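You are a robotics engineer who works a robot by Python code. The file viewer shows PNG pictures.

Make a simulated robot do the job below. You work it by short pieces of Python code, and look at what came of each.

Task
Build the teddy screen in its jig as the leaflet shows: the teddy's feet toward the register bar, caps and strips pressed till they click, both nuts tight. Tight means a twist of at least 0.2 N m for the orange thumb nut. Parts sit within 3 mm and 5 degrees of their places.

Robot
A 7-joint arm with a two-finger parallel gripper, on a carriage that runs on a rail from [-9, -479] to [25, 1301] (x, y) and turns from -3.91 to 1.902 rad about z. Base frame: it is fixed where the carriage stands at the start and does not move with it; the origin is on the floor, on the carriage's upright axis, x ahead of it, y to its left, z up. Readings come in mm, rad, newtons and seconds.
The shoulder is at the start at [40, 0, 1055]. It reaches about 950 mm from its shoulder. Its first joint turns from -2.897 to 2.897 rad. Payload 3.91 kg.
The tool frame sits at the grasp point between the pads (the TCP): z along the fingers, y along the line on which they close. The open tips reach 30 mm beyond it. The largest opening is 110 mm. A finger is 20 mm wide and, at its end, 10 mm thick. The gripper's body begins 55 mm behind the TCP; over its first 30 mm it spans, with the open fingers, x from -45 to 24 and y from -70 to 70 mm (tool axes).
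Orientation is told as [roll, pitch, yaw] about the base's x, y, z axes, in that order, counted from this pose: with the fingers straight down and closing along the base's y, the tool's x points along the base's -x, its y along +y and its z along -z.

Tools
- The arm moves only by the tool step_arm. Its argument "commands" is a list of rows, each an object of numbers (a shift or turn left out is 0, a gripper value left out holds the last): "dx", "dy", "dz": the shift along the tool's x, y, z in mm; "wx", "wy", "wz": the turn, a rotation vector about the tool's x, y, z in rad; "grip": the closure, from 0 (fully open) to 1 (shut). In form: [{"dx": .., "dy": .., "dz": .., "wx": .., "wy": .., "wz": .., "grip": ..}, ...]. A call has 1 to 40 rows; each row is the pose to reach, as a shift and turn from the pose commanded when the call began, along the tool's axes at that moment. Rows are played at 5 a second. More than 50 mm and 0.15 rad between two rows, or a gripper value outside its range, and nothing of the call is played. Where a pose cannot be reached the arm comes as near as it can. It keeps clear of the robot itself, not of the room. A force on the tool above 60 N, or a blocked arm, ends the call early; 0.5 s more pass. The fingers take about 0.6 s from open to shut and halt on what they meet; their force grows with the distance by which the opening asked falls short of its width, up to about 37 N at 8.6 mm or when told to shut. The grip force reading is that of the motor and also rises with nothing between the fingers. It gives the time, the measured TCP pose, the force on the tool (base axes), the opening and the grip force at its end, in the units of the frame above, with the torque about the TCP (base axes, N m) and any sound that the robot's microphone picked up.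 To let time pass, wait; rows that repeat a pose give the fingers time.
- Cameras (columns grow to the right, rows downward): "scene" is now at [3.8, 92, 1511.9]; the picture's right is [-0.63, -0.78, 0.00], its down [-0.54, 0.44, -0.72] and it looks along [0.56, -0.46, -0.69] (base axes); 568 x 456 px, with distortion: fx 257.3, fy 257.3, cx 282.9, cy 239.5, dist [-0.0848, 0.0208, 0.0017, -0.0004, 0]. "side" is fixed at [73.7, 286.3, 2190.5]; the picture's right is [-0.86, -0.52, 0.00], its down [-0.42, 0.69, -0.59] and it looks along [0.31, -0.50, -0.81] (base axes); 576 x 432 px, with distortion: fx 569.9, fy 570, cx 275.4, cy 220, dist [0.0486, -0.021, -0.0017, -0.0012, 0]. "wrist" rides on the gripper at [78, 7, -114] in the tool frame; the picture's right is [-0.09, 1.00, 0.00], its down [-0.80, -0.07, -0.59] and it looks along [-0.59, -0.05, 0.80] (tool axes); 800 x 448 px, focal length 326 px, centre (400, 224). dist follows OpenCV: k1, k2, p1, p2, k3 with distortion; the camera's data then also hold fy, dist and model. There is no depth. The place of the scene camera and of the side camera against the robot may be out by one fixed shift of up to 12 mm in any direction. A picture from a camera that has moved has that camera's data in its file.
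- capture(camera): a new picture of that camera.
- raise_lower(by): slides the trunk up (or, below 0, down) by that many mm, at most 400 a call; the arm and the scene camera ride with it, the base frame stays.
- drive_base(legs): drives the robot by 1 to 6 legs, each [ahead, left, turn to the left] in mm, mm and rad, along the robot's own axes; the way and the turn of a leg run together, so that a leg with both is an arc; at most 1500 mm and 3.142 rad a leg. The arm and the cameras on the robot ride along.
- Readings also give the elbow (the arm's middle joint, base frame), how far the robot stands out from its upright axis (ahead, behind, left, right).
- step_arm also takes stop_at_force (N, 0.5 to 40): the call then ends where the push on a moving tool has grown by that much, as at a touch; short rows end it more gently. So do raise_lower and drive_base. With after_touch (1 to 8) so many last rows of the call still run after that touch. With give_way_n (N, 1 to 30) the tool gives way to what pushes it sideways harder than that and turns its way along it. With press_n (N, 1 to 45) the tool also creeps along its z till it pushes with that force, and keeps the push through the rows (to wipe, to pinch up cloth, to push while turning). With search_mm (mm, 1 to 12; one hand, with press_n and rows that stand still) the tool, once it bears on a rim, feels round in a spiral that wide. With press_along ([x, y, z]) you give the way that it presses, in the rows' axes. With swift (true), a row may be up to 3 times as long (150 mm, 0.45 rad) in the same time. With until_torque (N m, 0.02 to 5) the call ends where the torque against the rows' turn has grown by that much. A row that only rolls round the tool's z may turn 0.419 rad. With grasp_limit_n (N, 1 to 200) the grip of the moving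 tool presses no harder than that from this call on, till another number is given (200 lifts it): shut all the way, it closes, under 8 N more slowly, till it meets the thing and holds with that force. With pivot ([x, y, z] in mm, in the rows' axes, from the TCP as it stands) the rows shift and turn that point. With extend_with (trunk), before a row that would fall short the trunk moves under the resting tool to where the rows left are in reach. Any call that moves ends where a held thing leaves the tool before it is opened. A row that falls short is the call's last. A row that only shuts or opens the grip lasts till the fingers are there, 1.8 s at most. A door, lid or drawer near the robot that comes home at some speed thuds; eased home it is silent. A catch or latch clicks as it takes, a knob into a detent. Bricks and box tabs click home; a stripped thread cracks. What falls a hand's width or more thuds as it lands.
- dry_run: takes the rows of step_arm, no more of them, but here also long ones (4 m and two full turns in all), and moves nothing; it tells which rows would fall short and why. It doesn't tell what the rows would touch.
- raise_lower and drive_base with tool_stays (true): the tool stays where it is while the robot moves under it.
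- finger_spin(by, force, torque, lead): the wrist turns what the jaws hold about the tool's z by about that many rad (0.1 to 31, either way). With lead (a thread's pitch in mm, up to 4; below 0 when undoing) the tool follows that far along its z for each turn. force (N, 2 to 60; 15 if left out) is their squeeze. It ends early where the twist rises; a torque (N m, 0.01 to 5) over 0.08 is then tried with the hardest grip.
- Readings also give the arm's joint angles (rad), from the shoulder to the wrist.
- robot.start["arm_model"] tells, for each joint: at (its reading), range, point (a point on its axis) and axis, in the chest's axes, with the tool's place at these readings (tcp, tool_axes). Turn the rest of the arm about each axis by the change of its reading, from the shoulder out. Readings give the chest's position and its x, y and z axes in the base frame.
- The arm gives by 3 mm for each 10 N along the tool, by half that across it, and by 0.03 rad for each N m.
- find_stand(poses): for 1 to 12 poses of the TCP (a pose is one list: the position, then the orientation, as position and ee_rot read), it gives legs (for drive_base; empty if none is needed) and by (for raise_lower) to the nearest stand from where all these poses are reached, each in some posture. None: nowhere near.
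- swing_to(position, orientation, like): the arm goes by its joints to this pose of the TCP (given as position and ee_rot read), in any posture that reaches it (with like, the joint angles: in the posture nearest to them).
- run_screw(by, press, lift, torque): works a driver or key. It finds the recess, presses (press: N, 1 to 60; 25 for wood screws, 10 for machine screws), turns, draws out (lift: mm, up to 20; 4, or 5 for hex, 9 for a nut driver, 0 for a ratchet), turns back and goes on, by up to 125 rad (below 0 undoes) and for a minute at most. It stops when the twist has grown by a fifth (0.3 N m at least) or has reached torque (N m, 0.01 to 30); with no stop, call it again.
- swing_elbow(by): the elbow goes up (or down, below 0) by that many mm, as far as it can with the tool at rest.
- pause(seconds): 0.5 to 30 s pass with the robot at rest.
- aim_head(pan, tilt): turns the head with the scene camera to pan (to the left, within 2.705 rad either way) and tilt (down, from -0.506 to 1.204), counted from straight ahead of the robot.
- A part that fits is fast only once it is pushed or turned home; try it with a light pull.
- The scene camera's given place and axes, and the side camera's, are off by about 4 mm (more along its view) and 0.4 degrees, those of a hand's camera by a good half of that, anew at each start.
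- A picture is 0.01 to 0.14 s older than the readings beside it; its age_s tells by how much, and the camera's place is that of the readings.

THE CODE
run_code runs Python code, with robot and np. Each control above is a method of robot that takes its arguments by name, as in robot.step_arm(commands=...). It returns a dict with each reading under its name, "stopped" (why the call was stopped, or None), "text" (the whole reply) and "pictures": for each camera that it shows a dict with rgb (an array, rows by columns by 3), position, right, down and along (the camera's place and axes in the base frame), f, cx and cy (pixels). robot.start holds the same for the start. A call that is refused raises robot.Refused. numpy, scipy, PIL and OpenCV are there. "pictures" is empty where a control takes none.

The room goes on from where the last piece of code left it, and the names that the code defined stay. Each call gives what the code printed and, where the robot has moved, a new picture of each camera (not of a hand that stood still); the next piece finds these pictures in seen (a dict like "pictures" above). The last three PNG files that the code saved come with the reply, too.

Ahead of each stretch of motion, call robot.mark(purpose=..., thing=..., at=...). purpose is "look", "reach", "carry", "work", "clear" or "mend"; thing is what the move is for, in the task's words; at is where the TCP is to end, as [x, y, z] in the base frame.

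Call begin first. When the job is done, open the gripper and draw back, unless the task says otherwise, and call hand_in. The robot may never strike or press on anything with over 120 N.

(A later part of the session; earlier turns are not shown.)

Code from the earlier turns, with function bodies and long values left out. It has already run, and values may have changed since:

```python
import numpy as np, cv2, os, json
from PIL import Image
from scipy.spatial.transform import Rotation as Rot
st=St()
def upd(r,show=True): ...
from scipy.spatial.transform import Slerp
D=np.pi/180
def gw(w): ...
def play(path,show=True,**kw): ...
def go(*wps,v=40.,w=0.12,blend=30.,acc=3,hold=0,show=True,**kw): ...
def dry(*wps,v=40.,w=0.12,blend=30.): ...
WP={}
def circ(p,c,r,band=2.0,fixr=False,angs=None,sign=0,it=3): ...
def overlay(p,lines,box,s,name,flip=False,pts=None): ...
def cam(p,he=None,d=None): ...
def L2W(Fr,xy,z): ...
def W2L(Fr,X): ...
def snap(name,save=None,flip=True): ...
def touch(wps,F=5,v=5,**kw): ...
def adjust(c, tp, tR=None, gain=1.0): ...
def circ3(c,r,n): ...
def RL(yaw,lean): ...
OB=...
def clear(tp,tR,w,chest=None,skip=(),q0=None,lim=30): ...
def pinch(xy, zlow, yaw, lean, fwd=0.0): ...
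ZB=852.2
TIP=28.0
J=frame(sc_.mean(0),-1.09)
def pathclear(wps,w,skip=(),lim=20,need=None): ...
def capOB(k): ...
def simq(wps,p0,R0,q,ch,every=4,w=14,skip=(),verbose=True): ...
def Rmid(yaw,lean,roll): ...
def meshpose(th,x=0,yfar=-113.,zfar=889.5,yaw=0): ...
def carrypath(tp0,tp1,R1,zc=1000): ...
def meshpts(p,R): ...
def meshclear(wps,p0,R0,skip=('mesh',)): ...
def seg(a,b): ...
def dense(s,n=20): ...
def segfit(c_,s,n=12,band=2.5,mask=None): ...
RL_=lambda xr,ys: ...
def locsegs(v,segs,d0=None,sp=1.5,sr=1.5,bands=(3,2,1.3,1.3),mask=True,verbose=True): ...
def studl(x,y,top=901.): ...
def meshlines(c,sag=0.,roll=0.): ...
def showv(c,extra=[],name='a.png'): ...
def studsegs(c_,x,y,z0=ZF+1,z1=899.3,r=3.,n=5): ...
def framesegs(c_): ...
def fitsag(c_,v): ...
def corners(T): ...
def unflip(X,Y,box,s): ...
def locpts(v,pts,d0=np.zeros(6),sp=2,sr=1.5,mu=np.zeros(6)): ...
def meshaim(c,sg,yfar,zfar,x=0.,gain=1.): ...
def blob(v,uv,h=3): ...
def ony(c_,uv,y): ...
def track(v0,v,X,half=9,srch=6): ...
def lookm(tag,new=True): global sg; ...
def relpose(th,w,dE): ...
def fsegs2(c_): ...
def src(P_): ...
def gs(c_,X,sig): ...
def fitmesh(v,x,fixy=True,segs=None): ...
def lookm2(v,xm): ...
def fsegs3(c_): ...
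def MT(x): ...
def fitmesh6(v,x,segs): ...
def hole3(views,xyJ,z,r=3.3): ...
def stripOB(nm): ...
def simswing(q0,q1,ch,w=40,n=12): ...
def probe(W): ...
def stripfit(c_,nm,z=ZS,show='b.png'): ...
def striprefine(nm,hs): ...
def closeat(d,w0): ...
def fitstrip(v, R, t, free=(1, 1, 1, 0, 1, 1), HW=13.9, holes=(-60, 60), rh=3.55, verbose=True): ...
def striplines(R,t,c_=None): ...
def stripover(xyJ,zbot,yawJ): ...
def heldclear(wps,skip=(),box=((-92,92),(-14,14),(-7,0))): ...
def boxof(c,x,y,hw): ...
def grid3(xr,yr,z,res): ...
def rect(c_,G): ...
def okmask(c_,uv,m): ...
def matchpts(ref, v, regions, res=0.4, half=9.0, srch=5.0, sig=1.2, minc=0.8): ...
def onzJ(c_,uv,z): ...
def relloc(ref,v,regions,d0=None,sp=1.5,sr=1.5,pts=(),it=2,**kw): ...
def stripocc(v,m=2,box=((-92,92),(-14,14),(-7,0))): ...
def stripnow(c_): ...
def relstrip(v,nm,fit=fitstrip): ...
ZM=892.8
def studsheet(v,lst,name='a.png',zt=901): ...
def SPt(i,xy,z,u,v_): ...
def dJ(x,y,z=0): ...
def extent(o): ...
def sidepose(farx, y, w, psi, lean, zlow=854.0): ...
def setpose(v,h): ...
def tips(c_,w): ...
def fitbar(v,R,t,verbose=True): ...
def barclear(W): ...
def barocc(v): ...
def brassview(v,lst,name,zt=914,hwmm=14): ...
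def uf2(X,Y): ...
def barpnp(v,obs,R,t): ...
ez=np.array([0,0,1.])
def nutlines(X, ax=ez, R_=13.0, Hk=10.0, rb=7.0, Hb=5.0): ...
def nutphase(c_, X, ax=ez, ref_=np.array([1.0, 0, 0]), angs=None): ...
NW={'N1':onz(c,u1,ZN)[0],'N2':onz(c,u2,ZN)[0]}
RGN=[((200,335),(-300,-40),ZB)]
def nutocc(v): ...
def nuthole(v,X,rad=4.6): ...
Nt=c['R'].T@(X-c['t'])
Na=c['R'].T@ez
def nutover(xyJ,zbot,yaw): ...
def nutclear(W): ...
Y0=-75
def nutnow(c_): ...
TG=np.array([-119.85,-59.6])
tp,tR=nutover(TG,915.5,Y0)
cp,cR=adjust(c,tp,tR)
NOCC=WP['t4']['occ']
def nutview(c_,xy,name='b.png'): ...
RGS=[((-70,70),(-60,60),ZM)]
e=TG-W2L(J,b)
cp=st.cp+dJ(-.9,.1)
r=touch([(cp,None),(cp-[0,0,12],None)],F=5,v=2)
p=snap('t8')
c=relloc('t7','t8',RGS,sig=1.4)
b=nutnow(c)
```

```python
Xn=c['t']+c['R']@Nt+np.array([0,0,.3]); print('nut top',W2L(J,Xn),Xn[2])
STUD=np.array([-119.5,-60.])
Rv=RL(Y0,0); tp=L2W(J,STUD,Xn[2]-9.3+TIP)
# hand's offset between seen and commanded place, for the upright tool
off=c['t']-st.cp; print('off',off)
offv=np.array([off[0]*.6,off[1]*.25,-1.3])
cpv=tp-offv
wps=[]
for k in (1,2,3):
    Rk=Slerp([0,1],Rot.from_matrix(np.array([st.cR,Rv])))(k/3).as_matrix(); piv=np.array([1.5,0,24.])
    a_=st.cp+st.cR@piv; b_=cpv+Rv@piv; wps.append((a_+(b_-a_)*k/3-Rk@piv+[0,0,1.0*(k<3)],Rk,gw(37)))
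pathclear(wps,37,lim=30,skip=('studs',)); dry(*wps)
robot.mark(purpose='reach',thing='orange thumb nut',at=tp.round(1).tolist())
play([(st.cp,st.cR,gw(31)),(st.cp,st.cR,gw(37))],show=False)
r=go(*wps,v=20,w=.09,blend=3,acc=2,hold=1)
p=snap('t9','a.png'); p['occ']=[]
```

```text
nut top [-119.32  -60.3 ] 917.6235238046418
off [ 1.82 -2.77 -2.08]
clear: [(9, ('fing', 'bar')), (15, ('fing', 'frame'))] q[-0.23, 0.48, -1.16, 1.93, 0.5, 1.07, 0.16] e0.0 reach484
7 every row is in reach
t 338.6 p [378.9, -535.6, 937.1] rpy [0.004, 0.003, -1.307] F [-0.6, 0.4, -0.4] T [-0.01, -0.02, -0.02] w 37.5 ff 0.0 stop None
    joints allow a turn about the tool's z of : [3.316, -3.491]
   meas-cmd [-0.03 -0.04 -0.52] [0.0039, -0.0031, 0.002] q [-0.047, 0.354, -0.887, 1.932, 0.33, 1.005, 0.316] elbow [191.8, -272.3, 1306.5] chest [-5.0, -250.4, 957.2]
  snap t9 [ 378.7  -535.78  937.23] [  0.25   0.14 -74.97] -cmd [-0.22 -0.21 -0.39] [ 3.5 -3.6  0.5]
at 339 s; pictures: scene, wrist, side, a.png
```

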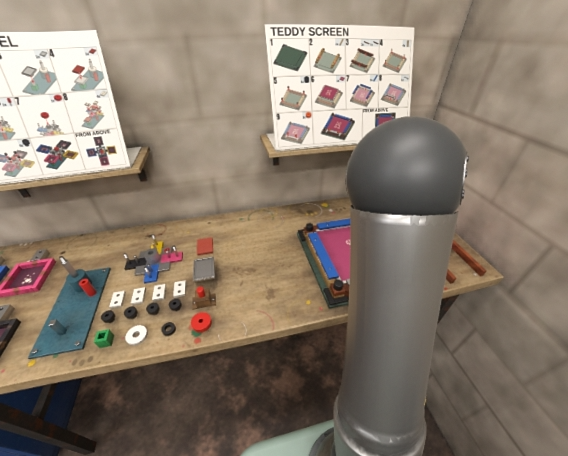

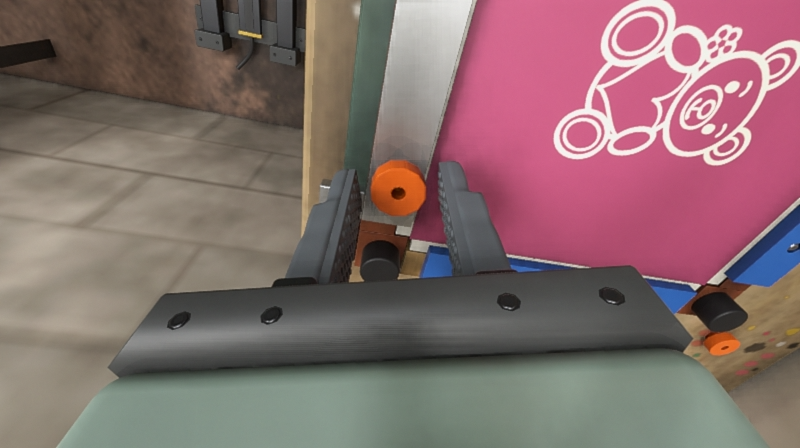

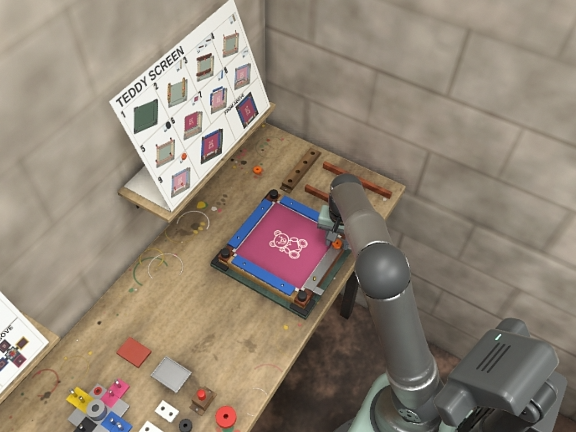

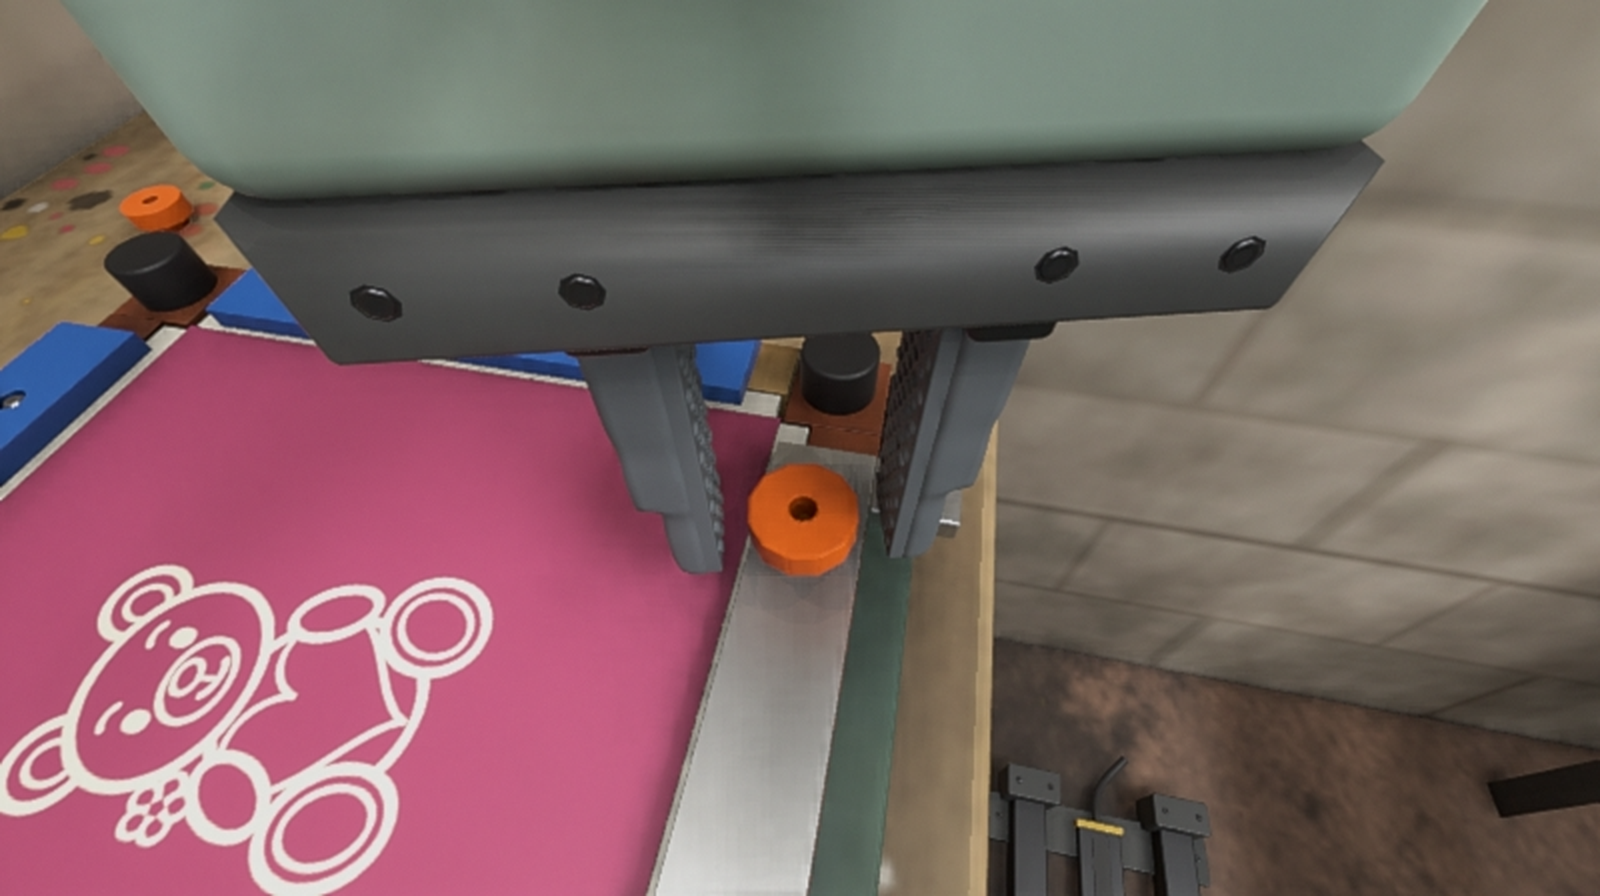

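```python
c=relloc('t8','t9',RGS,d0=[1,-.5,-1.3,0,0,0],sp=2,sr=2,sig=1.6)
def rimfit(c_,X,R_=12.75):
    # top centre of the nut from its whole outline, range by its size
    an=np.linspace(0,2*np.pi,72,endpoint=False); v=X-c_['position']; a0=np.arctan2(v[1],v[0])
    hh=circ(c_,X,12.75,band=1.3,angs=a0+np.linspace(-105,105,60)*D); return hh
X,rr=nuthole('t9',L2W(J,STUD,917.6)); print(W2L(J,X),rr,'in tool',c['R'].T@(X-c['t']))
print(nutphase(c,X,angs=np.linspace(-100,100,96)))
print('tool axis at nut',W2L(J,c['t']+c['R']@[0,0,20]),'tips z',(c['t']+c['R']@[0,0,TIP])[2],'tilt',c['R'][:2,2]*1e3)
overlay(c,nutlines(X,Hk=8,Hb=4.8,rb=8.5)+[np.array([c['t']+c['R']@[0,0,z] for z in(15,28)])],(330,140,470,240),8,'b.png',flip=True);
```

```text
n 77 {np.float64(892.8): (77, [0.01, 0.01])} d [ 1.68 -0.66 -1.92 -0.35 -0.69  2.43] +- [0.08 0.11 0.25 1.35 1.1  0.64]
[-119.7   -59.43] 3.269628011441004 in tool [ 0.84 -0.43 17.72]
(np.float64(11.50452160249981), np.float64(12.784617719526132), array([0.26, 0.2 ]), np.float64(0.04530813072502937))
tool axis at nut [-119.04  -60.11] tips z 907.3160439481204 tilt [4.26 3.14]
at 339 s; pictures: b.png
```

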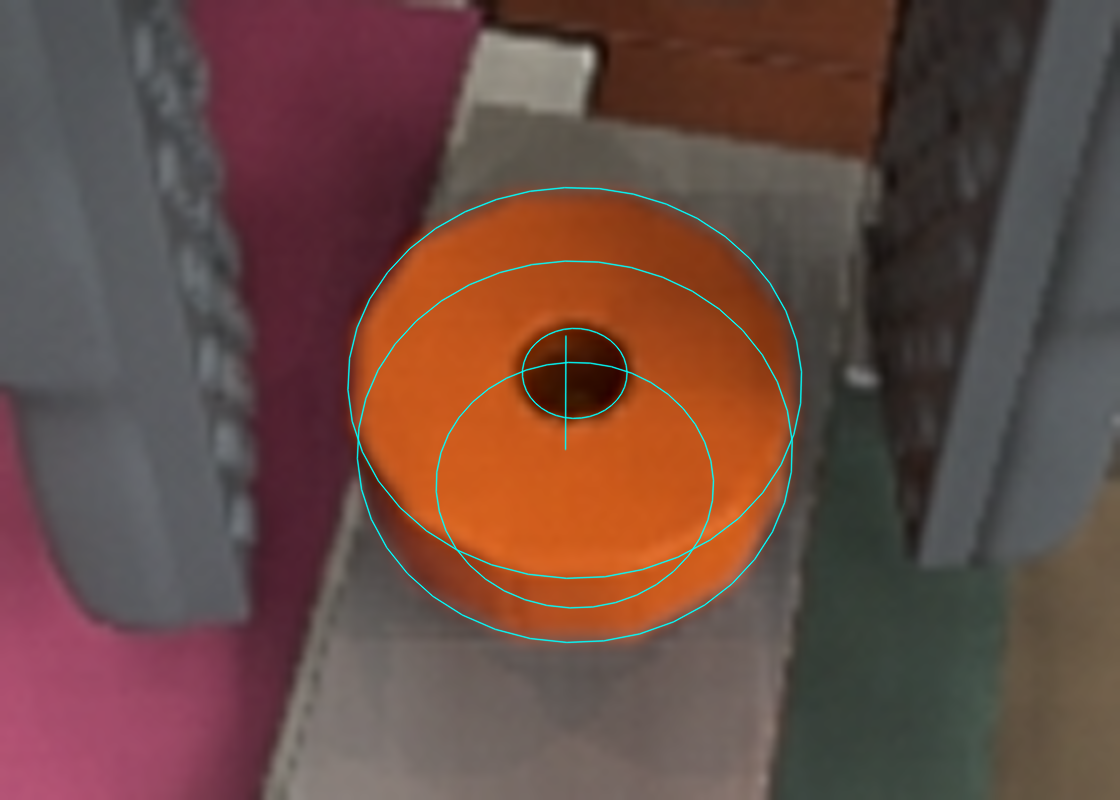

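```python
robot.mark(purpose='work',thing='orange thumb nut',at=(st.cp-[0,0,4]).round(1).tolist())
cp=st.cp+st.cR@np.array([.55,-.3,-.9])
r=play([(cp,st.cR,gw(33))])
def spin(by,**kw):
    r=robot.finger_spin(by=by,**kw); upd(r); print(r['text'][:600]); st.cp=st.p.copy(); st.cR=st.R.copy(); st.grip=gw(r['gripper_width']); print('q',r['joint angles']); return r
r=spin(6.3,force=15,torque=.3,lead=1.)
p=snap('t10','a.png'); p['occ']=[]
```

```text
t 339.3 p [377.9, -535.1, 937.1] rpy [0.004, 0.003, -1.307] F [0.5, 0.4, 0.7] T [0.02, -0.04, -0.04] w 33.5 ff 0.1 stop None
    joints allow a turn about the tool's z of : [3.316, -3.491]
   meas-cmd [-0.59  0.01 -1.42] [0.0039, -0.0031, 0.002] q [-0.049, 0.353, -0.888, 1.934, 0.328, 1.004, 0.316] elbow [189.8, -272.9, 1306.3] chest [-5.0, -250.4, 957.2]
t 364.9 p [379.4, -535.7, 937.0] rpy [-0.007, 0.005, -1.329] F [-0.3, 0.7, -0.1] T [-0.01, -0.02, 0.01] w 37.6 ff 0.0 stop None
    mean force : [-0.06, 0.13, -0.21]
    fingers rolled : 6.301
    strokes : 4
time_s: 364.9
position: [379.4, -535.7, 937.0]
ee_rot: [-0.007, 0.005, -1.329]
ft_force: [-0.3, 0.7, -0.1]
mean force: [-0.06, 0.13, -0.21]
torque: [-0.01, -0.02, 0.01]
gripper_width: 37.6
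finger_force: 0.0
joint angles: [0.056, 0.321, -0.749, 1.929, 0.253, 0.997, 0.407]
elbow: [178.7, -285.9, 1308.1]
trunk travel left (down, up): [-402.0, 188.0]
robot x, y, heading: [-3.2, -250.0, -0.005]
stands out: [445.0, 209.0, 1763.0, 440.0]
chest position: [-5.0, -250.4, 957.2]
chest axes: [[1.0, -0.0026, 0.0], [0.0026, 1.0, 0.0], [0.0, 0.0, 1.0]]
head pan, tilt: [-0.248, 0.721]
fingers rolled: 6.301
st
q [0.056, 0.321, -0.749, 1.929, 0.253, 0.997, 0.407]
  snap t10 [ 378.86 -534.91  936.8 ] [ -0.42   0.27 -76.18] -cmd [-0.54  0.79 -0.2 ] [-0.4  0.2 -0.6]
at 365 s; pictures: scene, wrist, side, a.png
```

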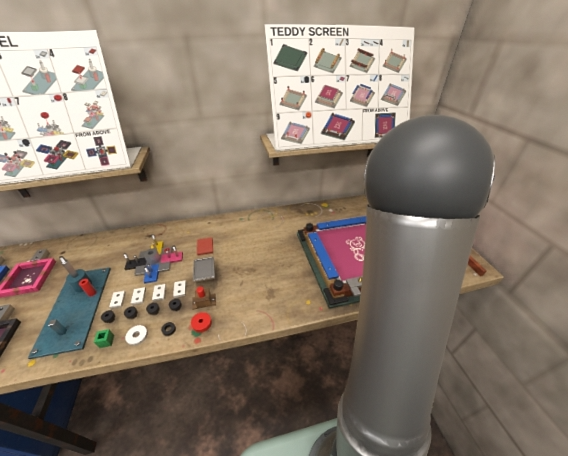

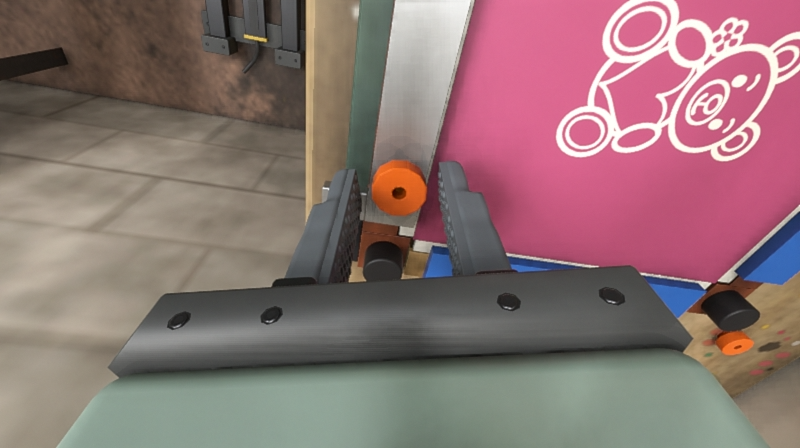

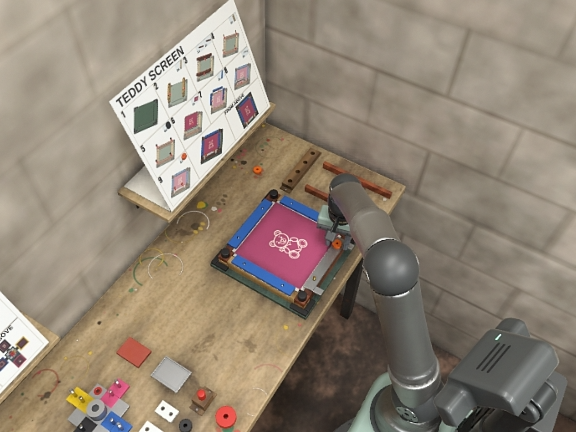

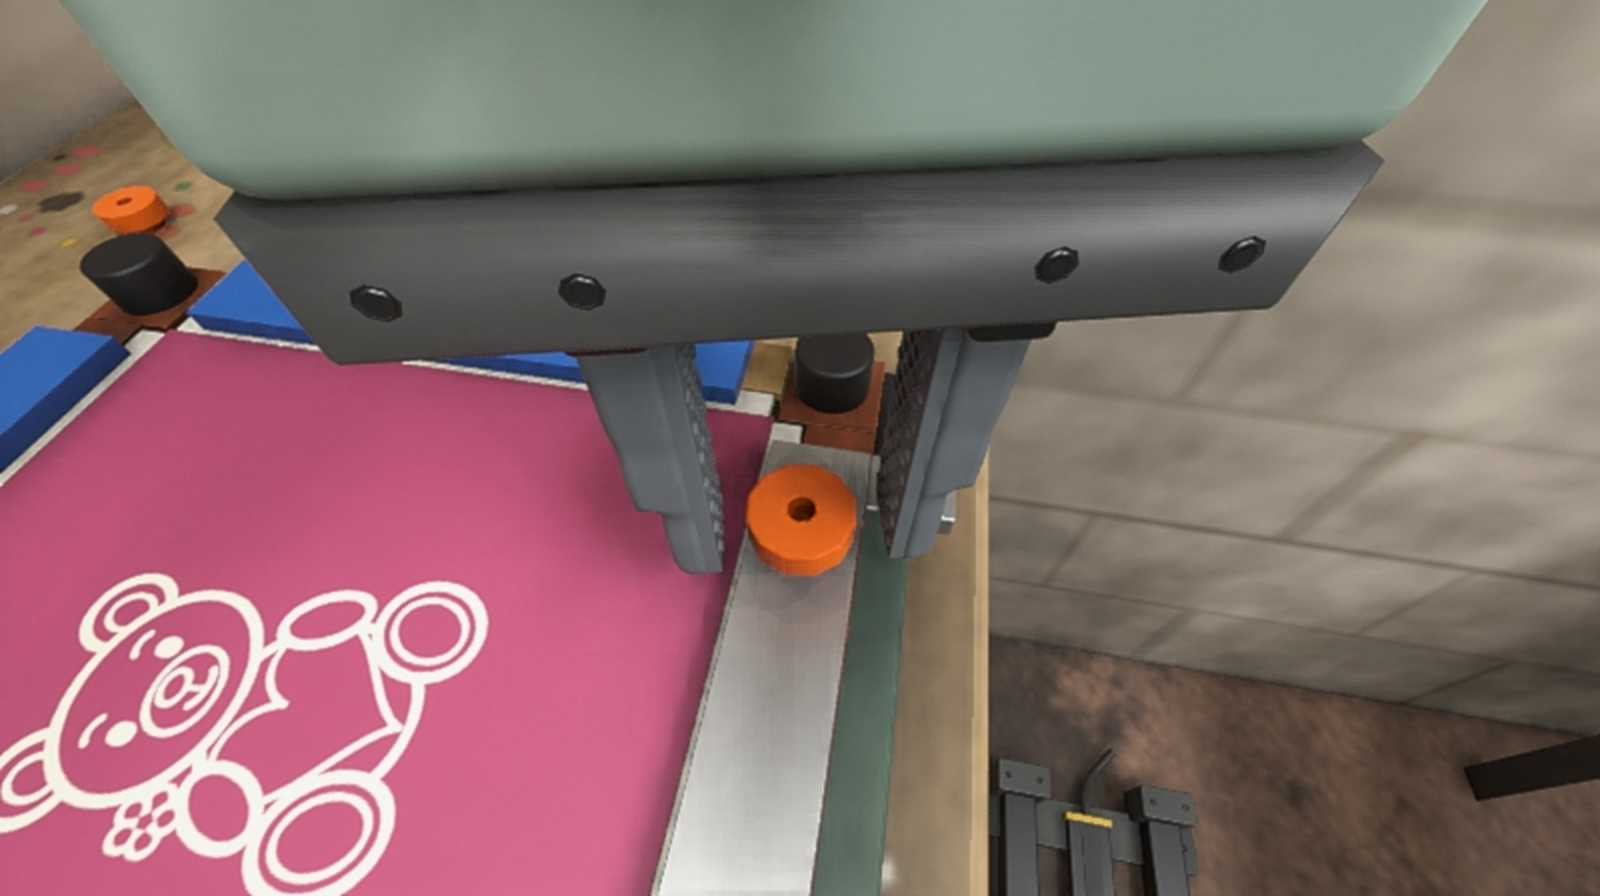

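```python
print(r['text'][560:])
def nutz(v,xy,z0):
    # height of the nut's top, from where the ray through its hole passes the stud's axis
    c_=cam(v); X,rr=nuthole(v,L2W(J,xy,z0)); d_=X-c_['position']; A=L2W(J,xy,0)[:2]
    s=((A-c_['position'][:2])@d_[:2])/(d_[:2]@d_[:2]); P_=c_['position']+s*d_; return round(P_[2],2),(W2L(J,P_)-xy).round(2)
c=relloc('t9','t10',RGS,sp=2,sr=2,sig=1.4)
S9=np.array([-119.7,-59.43])
for v in('t9','t10'): print(v,nutz(v,S9,917.3),'tips',(cam(v)['t']+cam(v)['R']@[0,0,TIP])[2])
ims=[overlay(cam(v),[],(378,173,418,213),12,None,flip=True) for v in('t9','t10')]
Image.fromarray(np.clip(np.hstack(ims).astype(float)**.7*255**.3,0,255).astype(np.uint8)).save('b.png')
```

```text
[-0.248, 0.721]
fingers rolled: 6.301
strokes: 4
n 80 {np.float64(892.8): (80, [0.0, 0.01])} d [ 1.   -1.19 -1.65 -0.79 -1.98  0.84] +- [0.07 0.11 0.23 1.22 1.05 0.59]
t9 (np.float64(917.6), array([-0., -0.])) tips 907.3160439481204
t10 (np.float64(916.51), array([-0.31, -0.05])) tips 907.1545467815827
at 365 s; pictures: b.png
```

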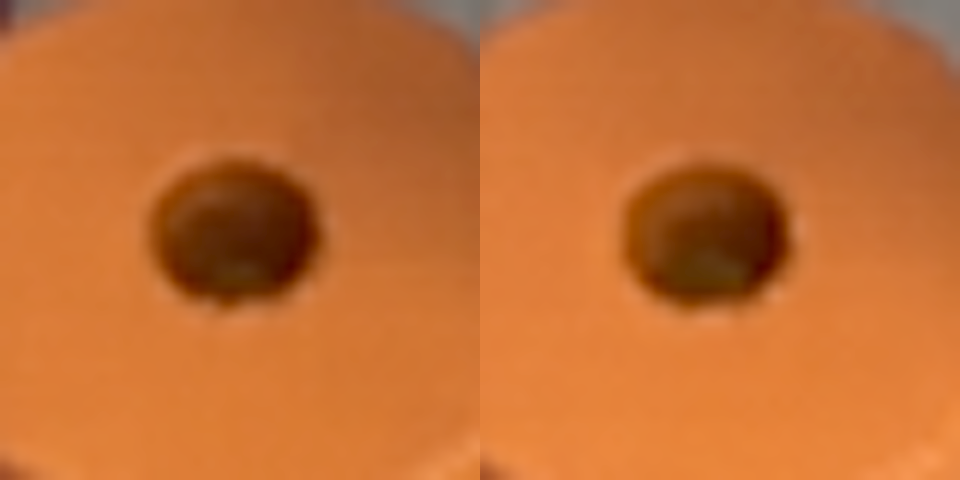

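```python
def spin(by,**kw):
    r=robot.finger_spin(by=by,**kw); upd(r); print(r['text'][r['text'].find('head pan'):]); st.cp=st.p.copy(); st.cR=st.R.copy(); st.grip=gw(r['gripper_width']); print('q',r['joint angles']); return r
r=spin(31,force=15,torque=.3,lead=1.)
p=snap('t11','a.png'); p['occ']=[]
```

```text
t 440.7 p [377.9, -534.7, 933.7] rpy [-0.007, 0.006, 3.112] F [0.3, -0.5, 0.4] T [0.0, 0.0, 0.03] w 37.1 ff 0.1 stop the twist at the wrist rose to the torque asked for
    mean force : [0.42, 0.43, -0.18]
    fingers rolled : 20.647
    strokes : 9
head pan, tilt: [-0.248, 0.721]
fingers rolled: 20.647
strokes: 9
stopped: the twist at the wrist rose to the torque asked for
q [-0.122, 0.396, -0.995, 1.939, 0.403, 1.019, 2.112]
  snap t11 [ 377.9  -534.95  933.82] [ -0.47   0.4  178.33] -cmd [-0.   -0.25  0.12] [ 1.2 -1.1  0.4]
at 441 s; pictures: scene, wrist, side, a.png
```

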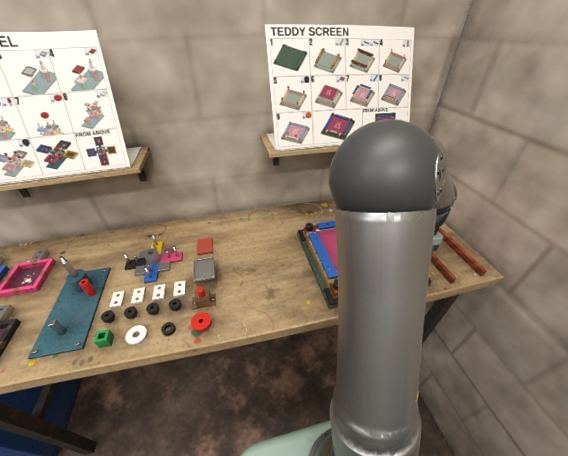

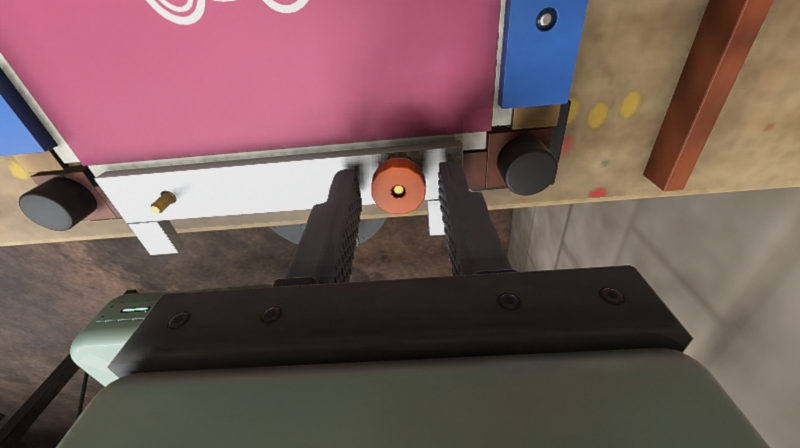

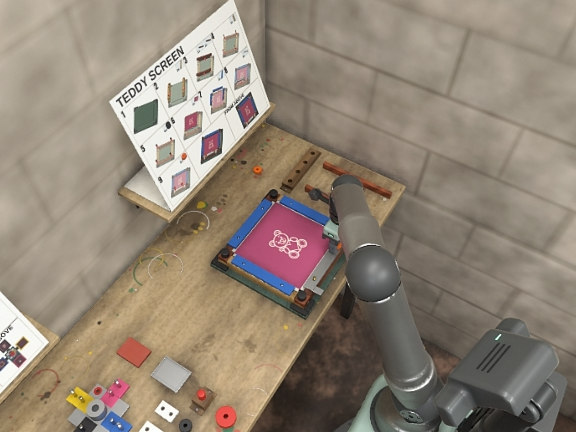

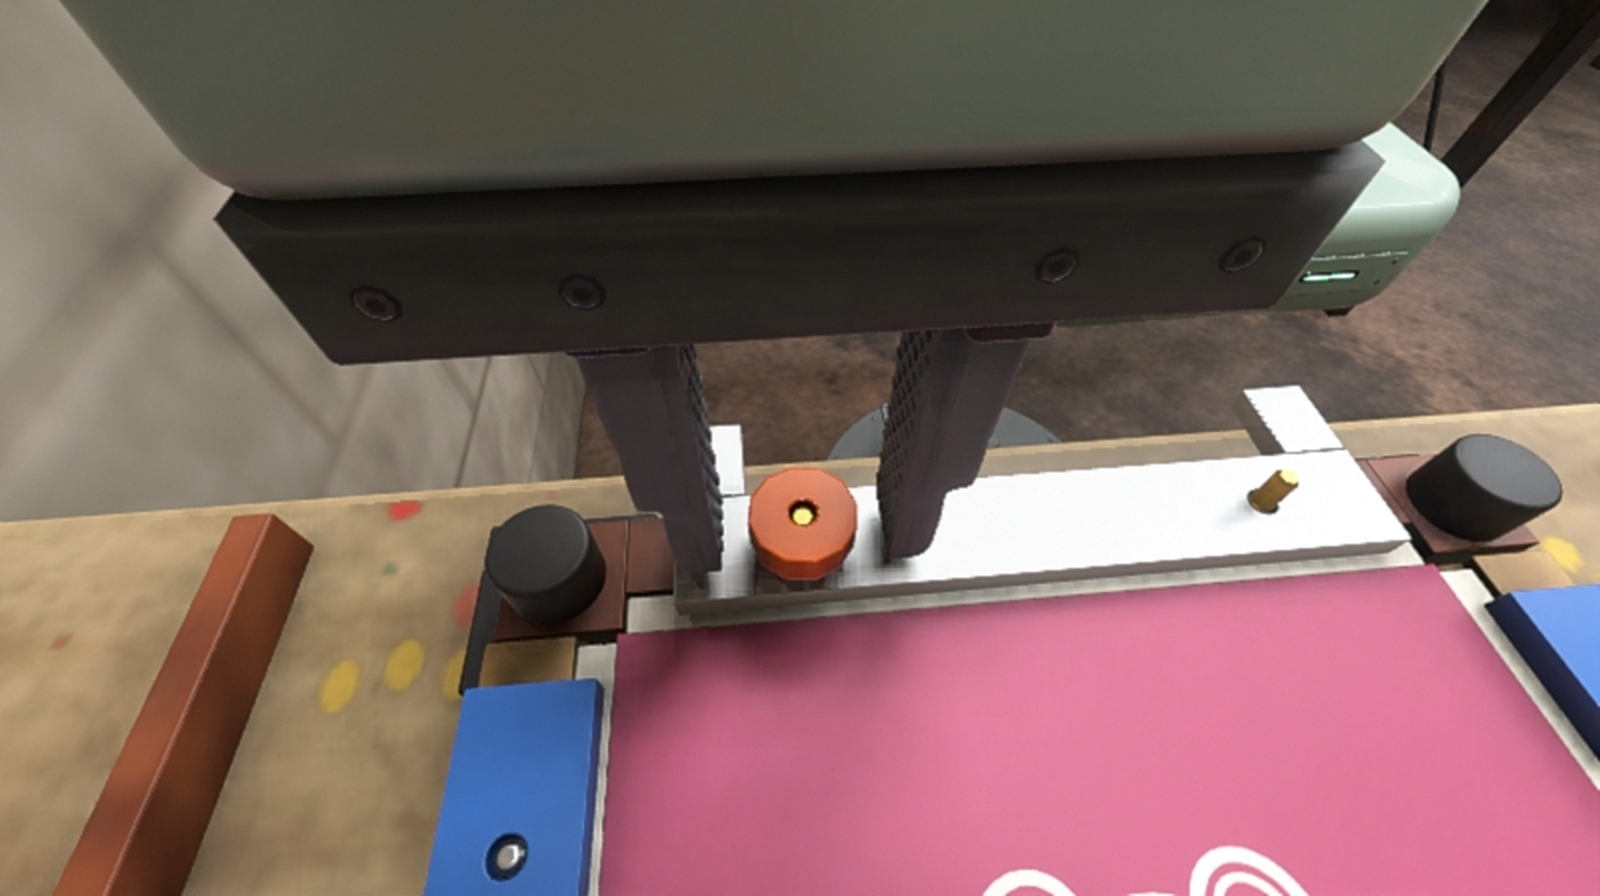

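```python
OB['nutR']=lambda P_:np.maximum(np.linalg.norm(P_[:,:2]-[-120,-60],axis=1)-13,P_[:,2]-913.5)
ch=np.array(st.r['chest position']); q=np.array(st.r['joint angles'])
print(nutphase(cam('t2'),NW['N2'],angs=np.linspace(-60,100,80)),nutphase(cam('t3'),nuthole('t3',NW['N2'])[0]))
for yaw,lean in((1.3,29.5),(-3,29.5),(-26,29.5),(-28.7,28)):
    p_,R_=pinch(NW['N2'][:2],854.8,yaw,lean,3.5); print(yaw,clear(p_,R_,36,ch,skip=('N2','bench'),lim=45),clear(p_+[0,0,17],R_,36,ch,skip=('N2','bench'),lim=35)[0])
YN=-1
gp,gR=pinch(NW['N2'][:2],854.8,YN,29.5,3.5); hov=gp+[-3,0,17]
up=st.cp+[0,0,24]
W=[(up,None,gw(40)),(L2W(J,(-75,-75),965),RL(-125,3),gw(40)),(L2W(J,(10,-110),965),RL(-65,12),gw(40)),(L2W(J,(100,-160),958),RL(-15,25),gw(40)),(L2W(J,(160,-190),945),gR,gw(40)),(L2W(J,(205,-200),912),gR,gw(40)),(hov,gR,gw(40))]
qe=simq(W,st.cp,st.cR,q,ch,every=3,w=40,skip=('bar','frame'))
dry(*(W+[(gp,gR)]),w=.14); probe(W)
```

```text
(np.float64(0.45554807654721685), np.float64(12.054385545515705), array([-0.09, -0.14]), np.float64(0.19391946646319536)) (np.float64(3.638569824175377), np.float64(12.632780603324017), array([-0.41,  0.42]), np.float64(0.11555407171453602))
1.3 ([(36, 'fore', 'shelf'), (39, 'wrist', 'shelf'), (43, 'body', 'dFR'), (43, 'cam', 'rack'), (44, 'body', 'frame')], 'q[0.65, 1.2, 0.04, 0.48, 0.31, 1.07, -0.76] e0.0 reach737') [(26, 'fore', 'shelf'), (29, 'wrist', 'shelf')]
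-3 ([(36, 'fore', 'shelf'), (39, 'wrist', 'shelf'), (43, 'cam', 'rack')], 'q[0.64, 1.16, 0.04, 0.56, 0.28, 1.01, -0.68] e0.0 reach732') [(26, 'fore', 'shelf'), (29, 'wrist', 'shelf')]
-26 ([(14, 'cam', 'dFR'), (27, 'cam', 'sR'), (29, 'cam', 'frame'), (29, 'fore', 'shelf'), (32, 'wrist', 'shelf'), (43, 'cam', 'sB')], 'q[0.58, 1.06, 0.01, 0.74, 0.07, 0.83, -0.16] e0.0 reach717') [(17, 'fore', 'shelf'), (20, 'wrist', 'shelf'), (30, 'cam', 'dFR')]
-28.7 ([(16, 'cam', 'dFR'), (23, 'fore', 'shelf'), (26, 'wrist', 'shelf'), (32, 'cam', 'frame'), (32, 'cam', 'sR'), (42, 'cam', 'sB')], 'q[0.57, 1.09, 0.01, 0.68, 0.04, 0.88, -0.08] e0.0 reach723') [(10, 'fore', 'shelf'), (13, 'wrist', 'shelf'), (30, 'fore', 'leaflet'), (33, 'cam', 'dFR'), (33, 'wrist', 'leaflet')]
0 [ 378. -535.  947.] [-0.13  0.37 -1.    1.92  0.37  1.04  2.14] 0.0 elb [ 196. -262. 1303.]
3 [ 391. -540.  960.] [-0.12  0.39 -0.98  1.86  0.36  1.09  1.88] 0.0 elb [ 203. -263. 1300.]
6 [ 408. -546.  962.] [-0.1   0.44 -0.96  1.79  0.36  1.11  1.55] 0.0 elb [ 217. -264. 1293.]
9 [ 425. -553.  964.] [-0.08  0.47 -0.94  1.74  0.36  1.13  1.21] 0.0 elb [ 230. -266. 1285.]
12 [ 453. -565.  965.] [-0.06  0.52 -0.92  1.67  0.37  1.1   0.89] 0.0 elb [ 246. -267. 1275.]
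15 [ 481. -577.  965.] [-0.04  0.57 -0.9   1.6   0.39  1.06  0.55] 0.0 elb [ 259. -271. 1265.]
18 [ 510. -590.  964.] [-0.01  0.61 -0.87  1.54  0.44  1.01  0.19] 0.0 elb [ 272. -278. 1256.]
21 [ 545. -610.  962.] [ 0.06  0.65 -0.84  1.48  0.59  0.94 -0.23] 0.0 elb [ 283. -293. 1245.]
24 [ 581. -631.  959.] [ 0.15  0.71 -0.8   1.38  0.78  0.94 -0.68] 0.0 elb [ 297. -317. 1227.]
27 [ 641. -663.  948.] [ 0.3   0.89 -0.76  1.09  1.02  1.08 -1.05] 0.0 elb [ 326. -369. 1174.]
30 [ 709. -684.  907.] [ 0.44  1.17 -0.75  0.61  1.08  1.17 -0.92] 0.0 elb [ 350. -428. 1080.]
31 [ 717. -685.  901.] [ 0.47  1.21 -0.75  0.52  1.08  1.18 -0.88] 0.0 elb [ 350. -438. 1064.]
 margin [2.4  0.85 1.57 0.48 1.78 0.82 0.86] [(5, ('fing', 'nutR')), (7, ('fing', 'N2')), (16, ('fing', 'dFR')), (16, ('fing', 'studs')), (20, ('fing', 'bench')), (22, ('fing', 'dNR'))]
29 would fall short: row 26 (row 26: the arm is stretched; short by 25.0 mm and 4.014 rad; another posture of the arm reaches the last pose; with extend_with the robot looks for a place from which the rows are in reach)
['would fall short: row 29, 33 (row 29: the arm is stretched; short by 23.0 mm and 3.84 rad; another posture of ', 'would fall short: row 29 (row 29: the arm is stretched; short by 23.0 mm and 3.84 rad; another posture of the ']
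at 441 s; pictures: scene, wrist, side
```

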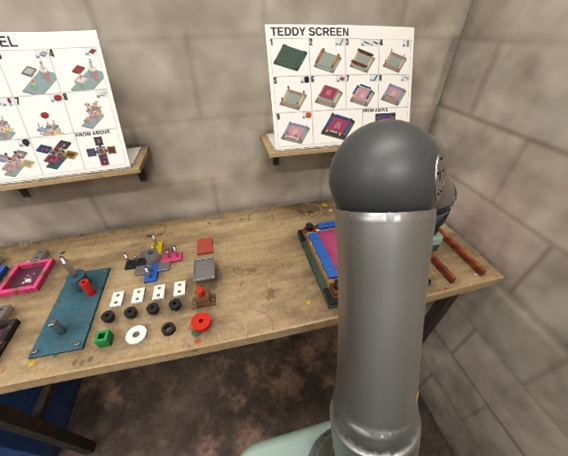

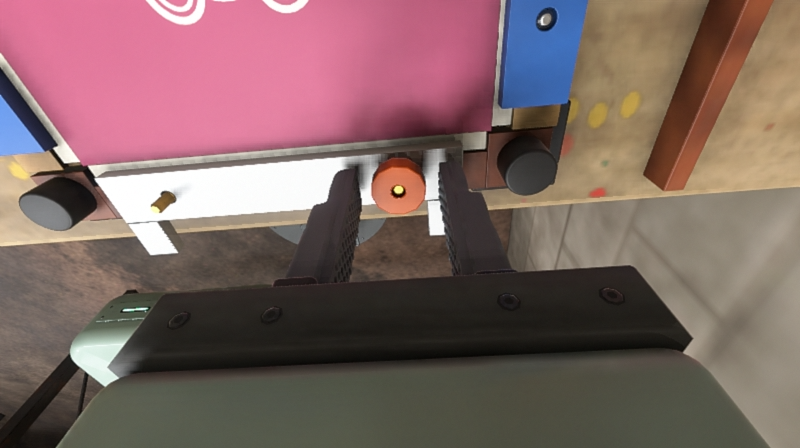

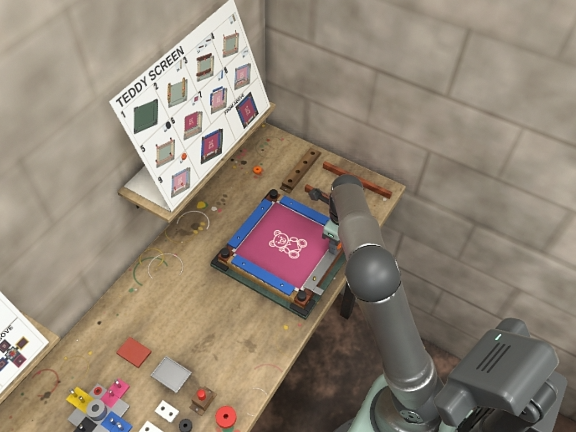

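```python
YN=-27
gp,gR=pinch(NW['N2'][:2],854.8,YN,29.5,3.5); hov=gp+[-8,3,14]
W=[(up,None,gw(40)),(L2W(J,(-70,-80),967),RL(-128,4),gw(40)),(L2W(J,(20,-120),967),RL(-72,14),gw(40)),(L2W(J,(115,-172),958),RL(-32,27),gw(40)),(L2W(J,(170,-190),940),gR,gw(40)),(L2W(J,(203,-192),911),gR,gw(40)),(hov,gR,gw(40))]
pathclear(W,40,skip=('bar','frame','bench'),lim=35)
r_=dry(*(W+[(gp,gR)]),w=.14); probe(W)
assert 'every row' in r_['text']
robot.mark(purpose='clear',thing='orange thumb nut',at=up.round(1).tolist())
robot.mark(purpose='reach',thing='orange thumb nut',at=gp.round(1).tolist())
r=go(*W,v=38,w=.14,blend=22,hold=1)
p=snap('u1','a.png'); p['occ']=[]
```

```text
clear: [(5, ('fing', 'nutR')), (7, ('fing', 'N2')), (16, ('fing', 'studs')), (22, ('fing', 'dFR')), (22, ('fing', 'dNR')), (25, ('fore', 'shelf')), (27, ('cam', 'dFR'))] q[0.3, 1.11, -0.78, 0.8, 0.91, 0.95, -0.45] e0.0 reach711
26 every row is in reach
['every row is in reach', 'would fall short: row 31 (row 31: the arm is stretched; short by 2.0 mm and 4.625 rad; another posture of the ']
t 446.5 p [713.2, -677.9, 898.9] rpy [-0.001, -0.514, -0.474] F [-0.4, -0.3, -0.5] T [0.01, 0.05, 0.02] w 40.3 ff 0.1 stop None
    joints allow a turn about the tool's z of : [3.491, -3.142]
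   meas-cmd [0.44 0.16 0.81] [-0.0004, 0.0012, -0.0033] q [0.504, 1.018, -0.18, 0.799, 0.264, 0.831, -0.216] elbow [333.4, -423.1, 1123.7] chest [-5.0, -250.3, 957.2]
  snap u1 [ 712.55 -678.14  898.38] [ -0.1  -29.4  -27.17] -cmd [-0.21 -0.08  0.29] [-0.5  2.3 -3.8]
at 447 s; pictures: scene, wrist, side, a.png
```

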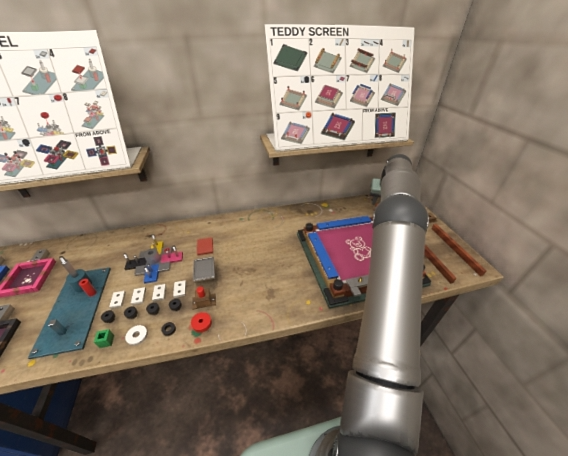

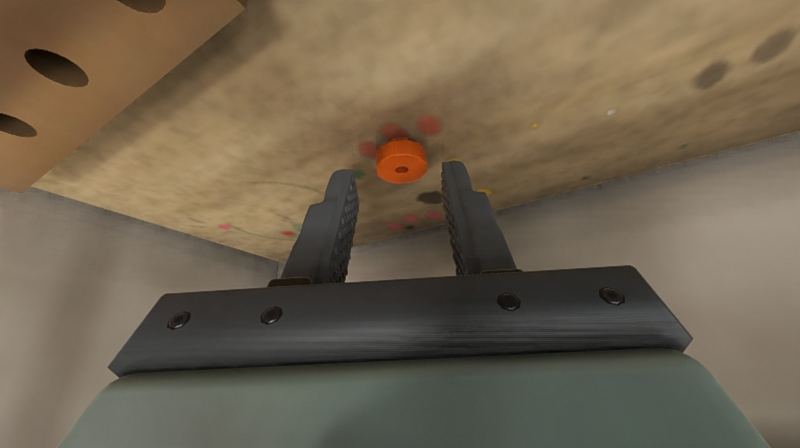

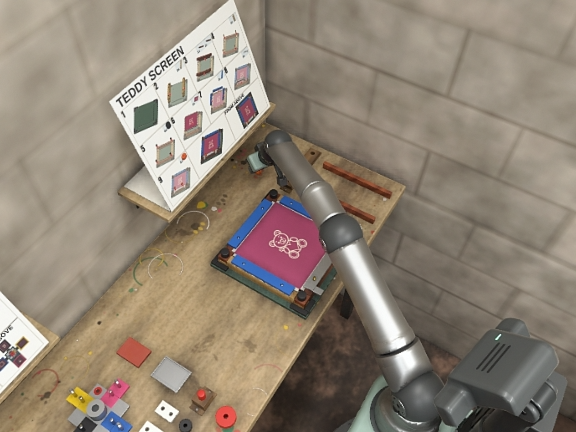

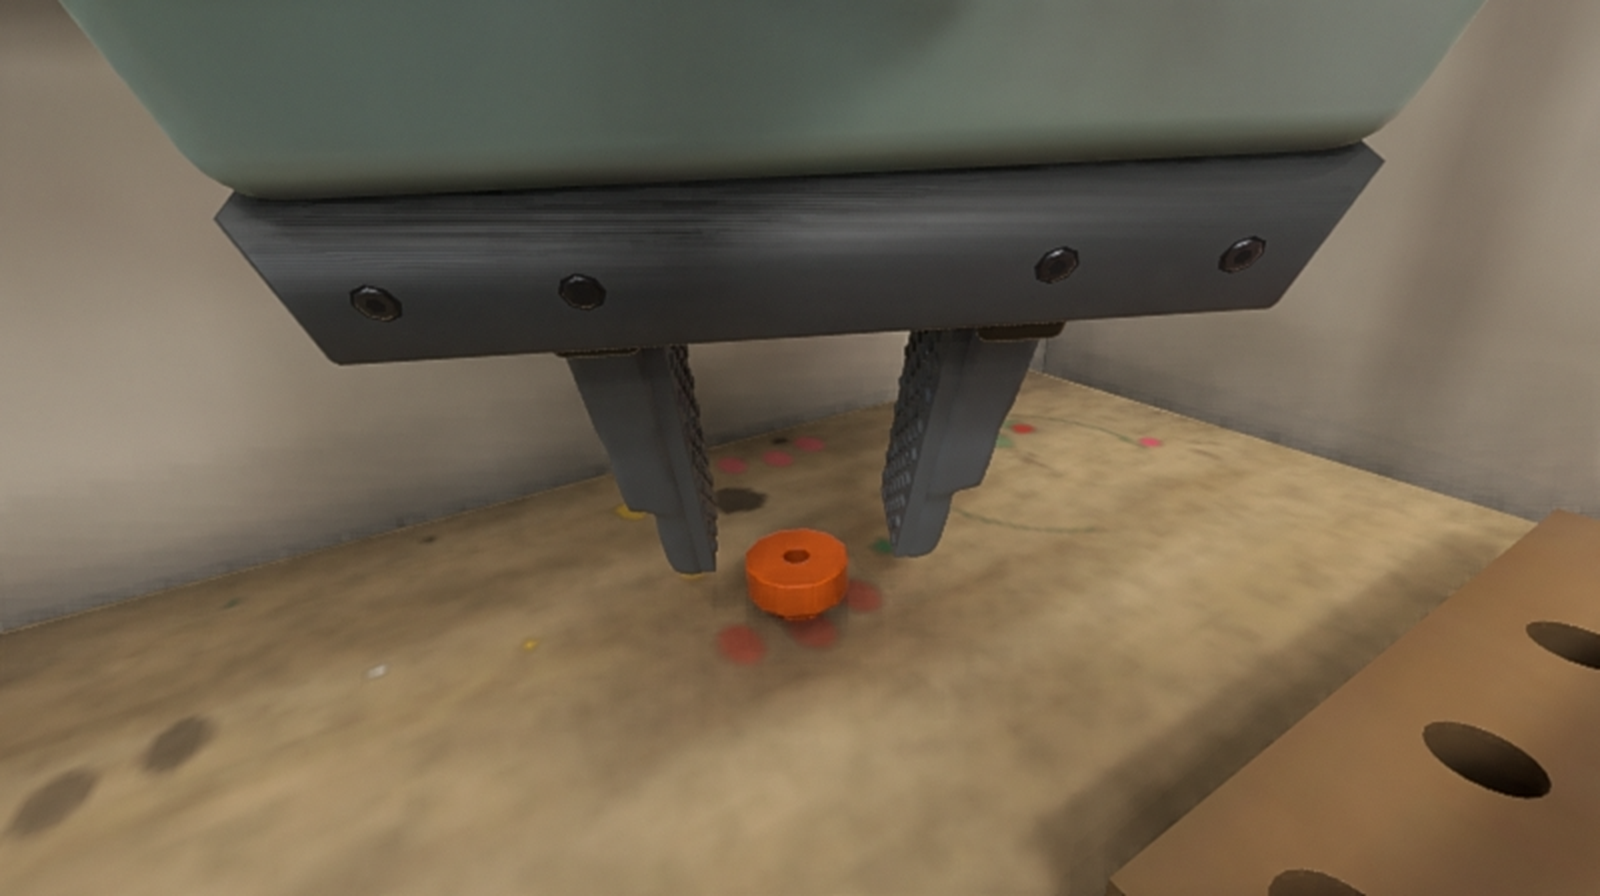

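```python
NW.pop('N1',None)
WP['u1']['d']=WP['t3']['d'].copy(); nutocc('u1')
c=relloc('t3','u1',RGN,sig=1.5,minc=.72)
X,rr=nuthole('u1',NW['N2']); print(X,rr,nutphase(c,X)); NW['N2']=X
gp,gR=pinch(X[:2],854.8,YN,29.5,3.5)
cp,cR=adjust(c,gp+[0,0,.3],gR)
W=[(cp+[-1,.5,8],cR,gw(36)),(cp,cR,gw(36))]
pathclear(W,None,skip=('bench',),lim=30,need=10)
r=touch(W,F=5,v=6)
p=snap('u2','a.png'); p['occ']=[]; WP['u2']['d']=WP['u1']['d']; nutocc('u2')
c=relloc('u1','u2',RGN,sig=1.3,minc=.75)
X,rr=nuthole('u2',NW['N2']); NW['N2']=X
gp,gR=pinch(X[:2],854.8,YN,29.5,3.5)
print('nut in tool',c['R'].T@(X-c['t']),'low',(c['t']+c['R']@[10,0,TIP])[2],'to go',gp-c['t'],nutphase(c,X))
```

```text
n 61 {np.float64(852.2): (61, [0.06, 0.09])} d [ 1.31 -0.07  0.02 -0.08  0.65 -0.46] +- [0.16 0.14 0.1  0.89 1.   1.02]
[ 728.28 -683.94  865.  ] 3.256141090313179 (np.float64(2.639651430391261), np.float64(12.612368771252099), array([-0.37,  0.17]), np.float64(0.07389135793195223))
clear: [(5, ('fing', 'N2')), (13, ('cam', 'dFR')), (26, ('cam', 'sR')), (26, ('fore', 'shelf')), (28, ('cam', 'frame')), (29, ('wrist', 'shelf'))] q[0.51, 1.06, -0.18, 0.76, 0.28, 0.82, -0.22] e0.0 reach715
t 447.6 p [718.2, -680.8, 884.8] rpy [-0.001, -0.514, -0.474] F [0.7, -0.8, -0.2] T [0.03, -0.04, 0.0] w 35.8 ff 0.1 stop None
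    joints allow a turn about the tool's z of : [3.491, -3.142]
  snap u2 [ 718.61 -680.72  885.01] [ -0.05 -29.46 -27.2 ] -cmd [-0.92 -0.83  0.92] [-0.9  3.9 -8.1]
n 143 {np.float64(852.2): (143, [0.07, 0.09])} d [ 1.27 -0.47  0.16 -0.28  1.44 -0.54] +- [0.09 0.07 0.06 0.48 0.55 0.69]
nut in tool [ 2.14  1.48 21.94] low 855.8638501482162 to go [ 0.93  1.11 -1.07] (np.float64(2.7272752597714174), np.float64(12.588689915651484), array([-0.4 ,  0.18]), np.float64(0.06043473053963311))
at 448 s; pictures: scene, wrist, side, a.png
```

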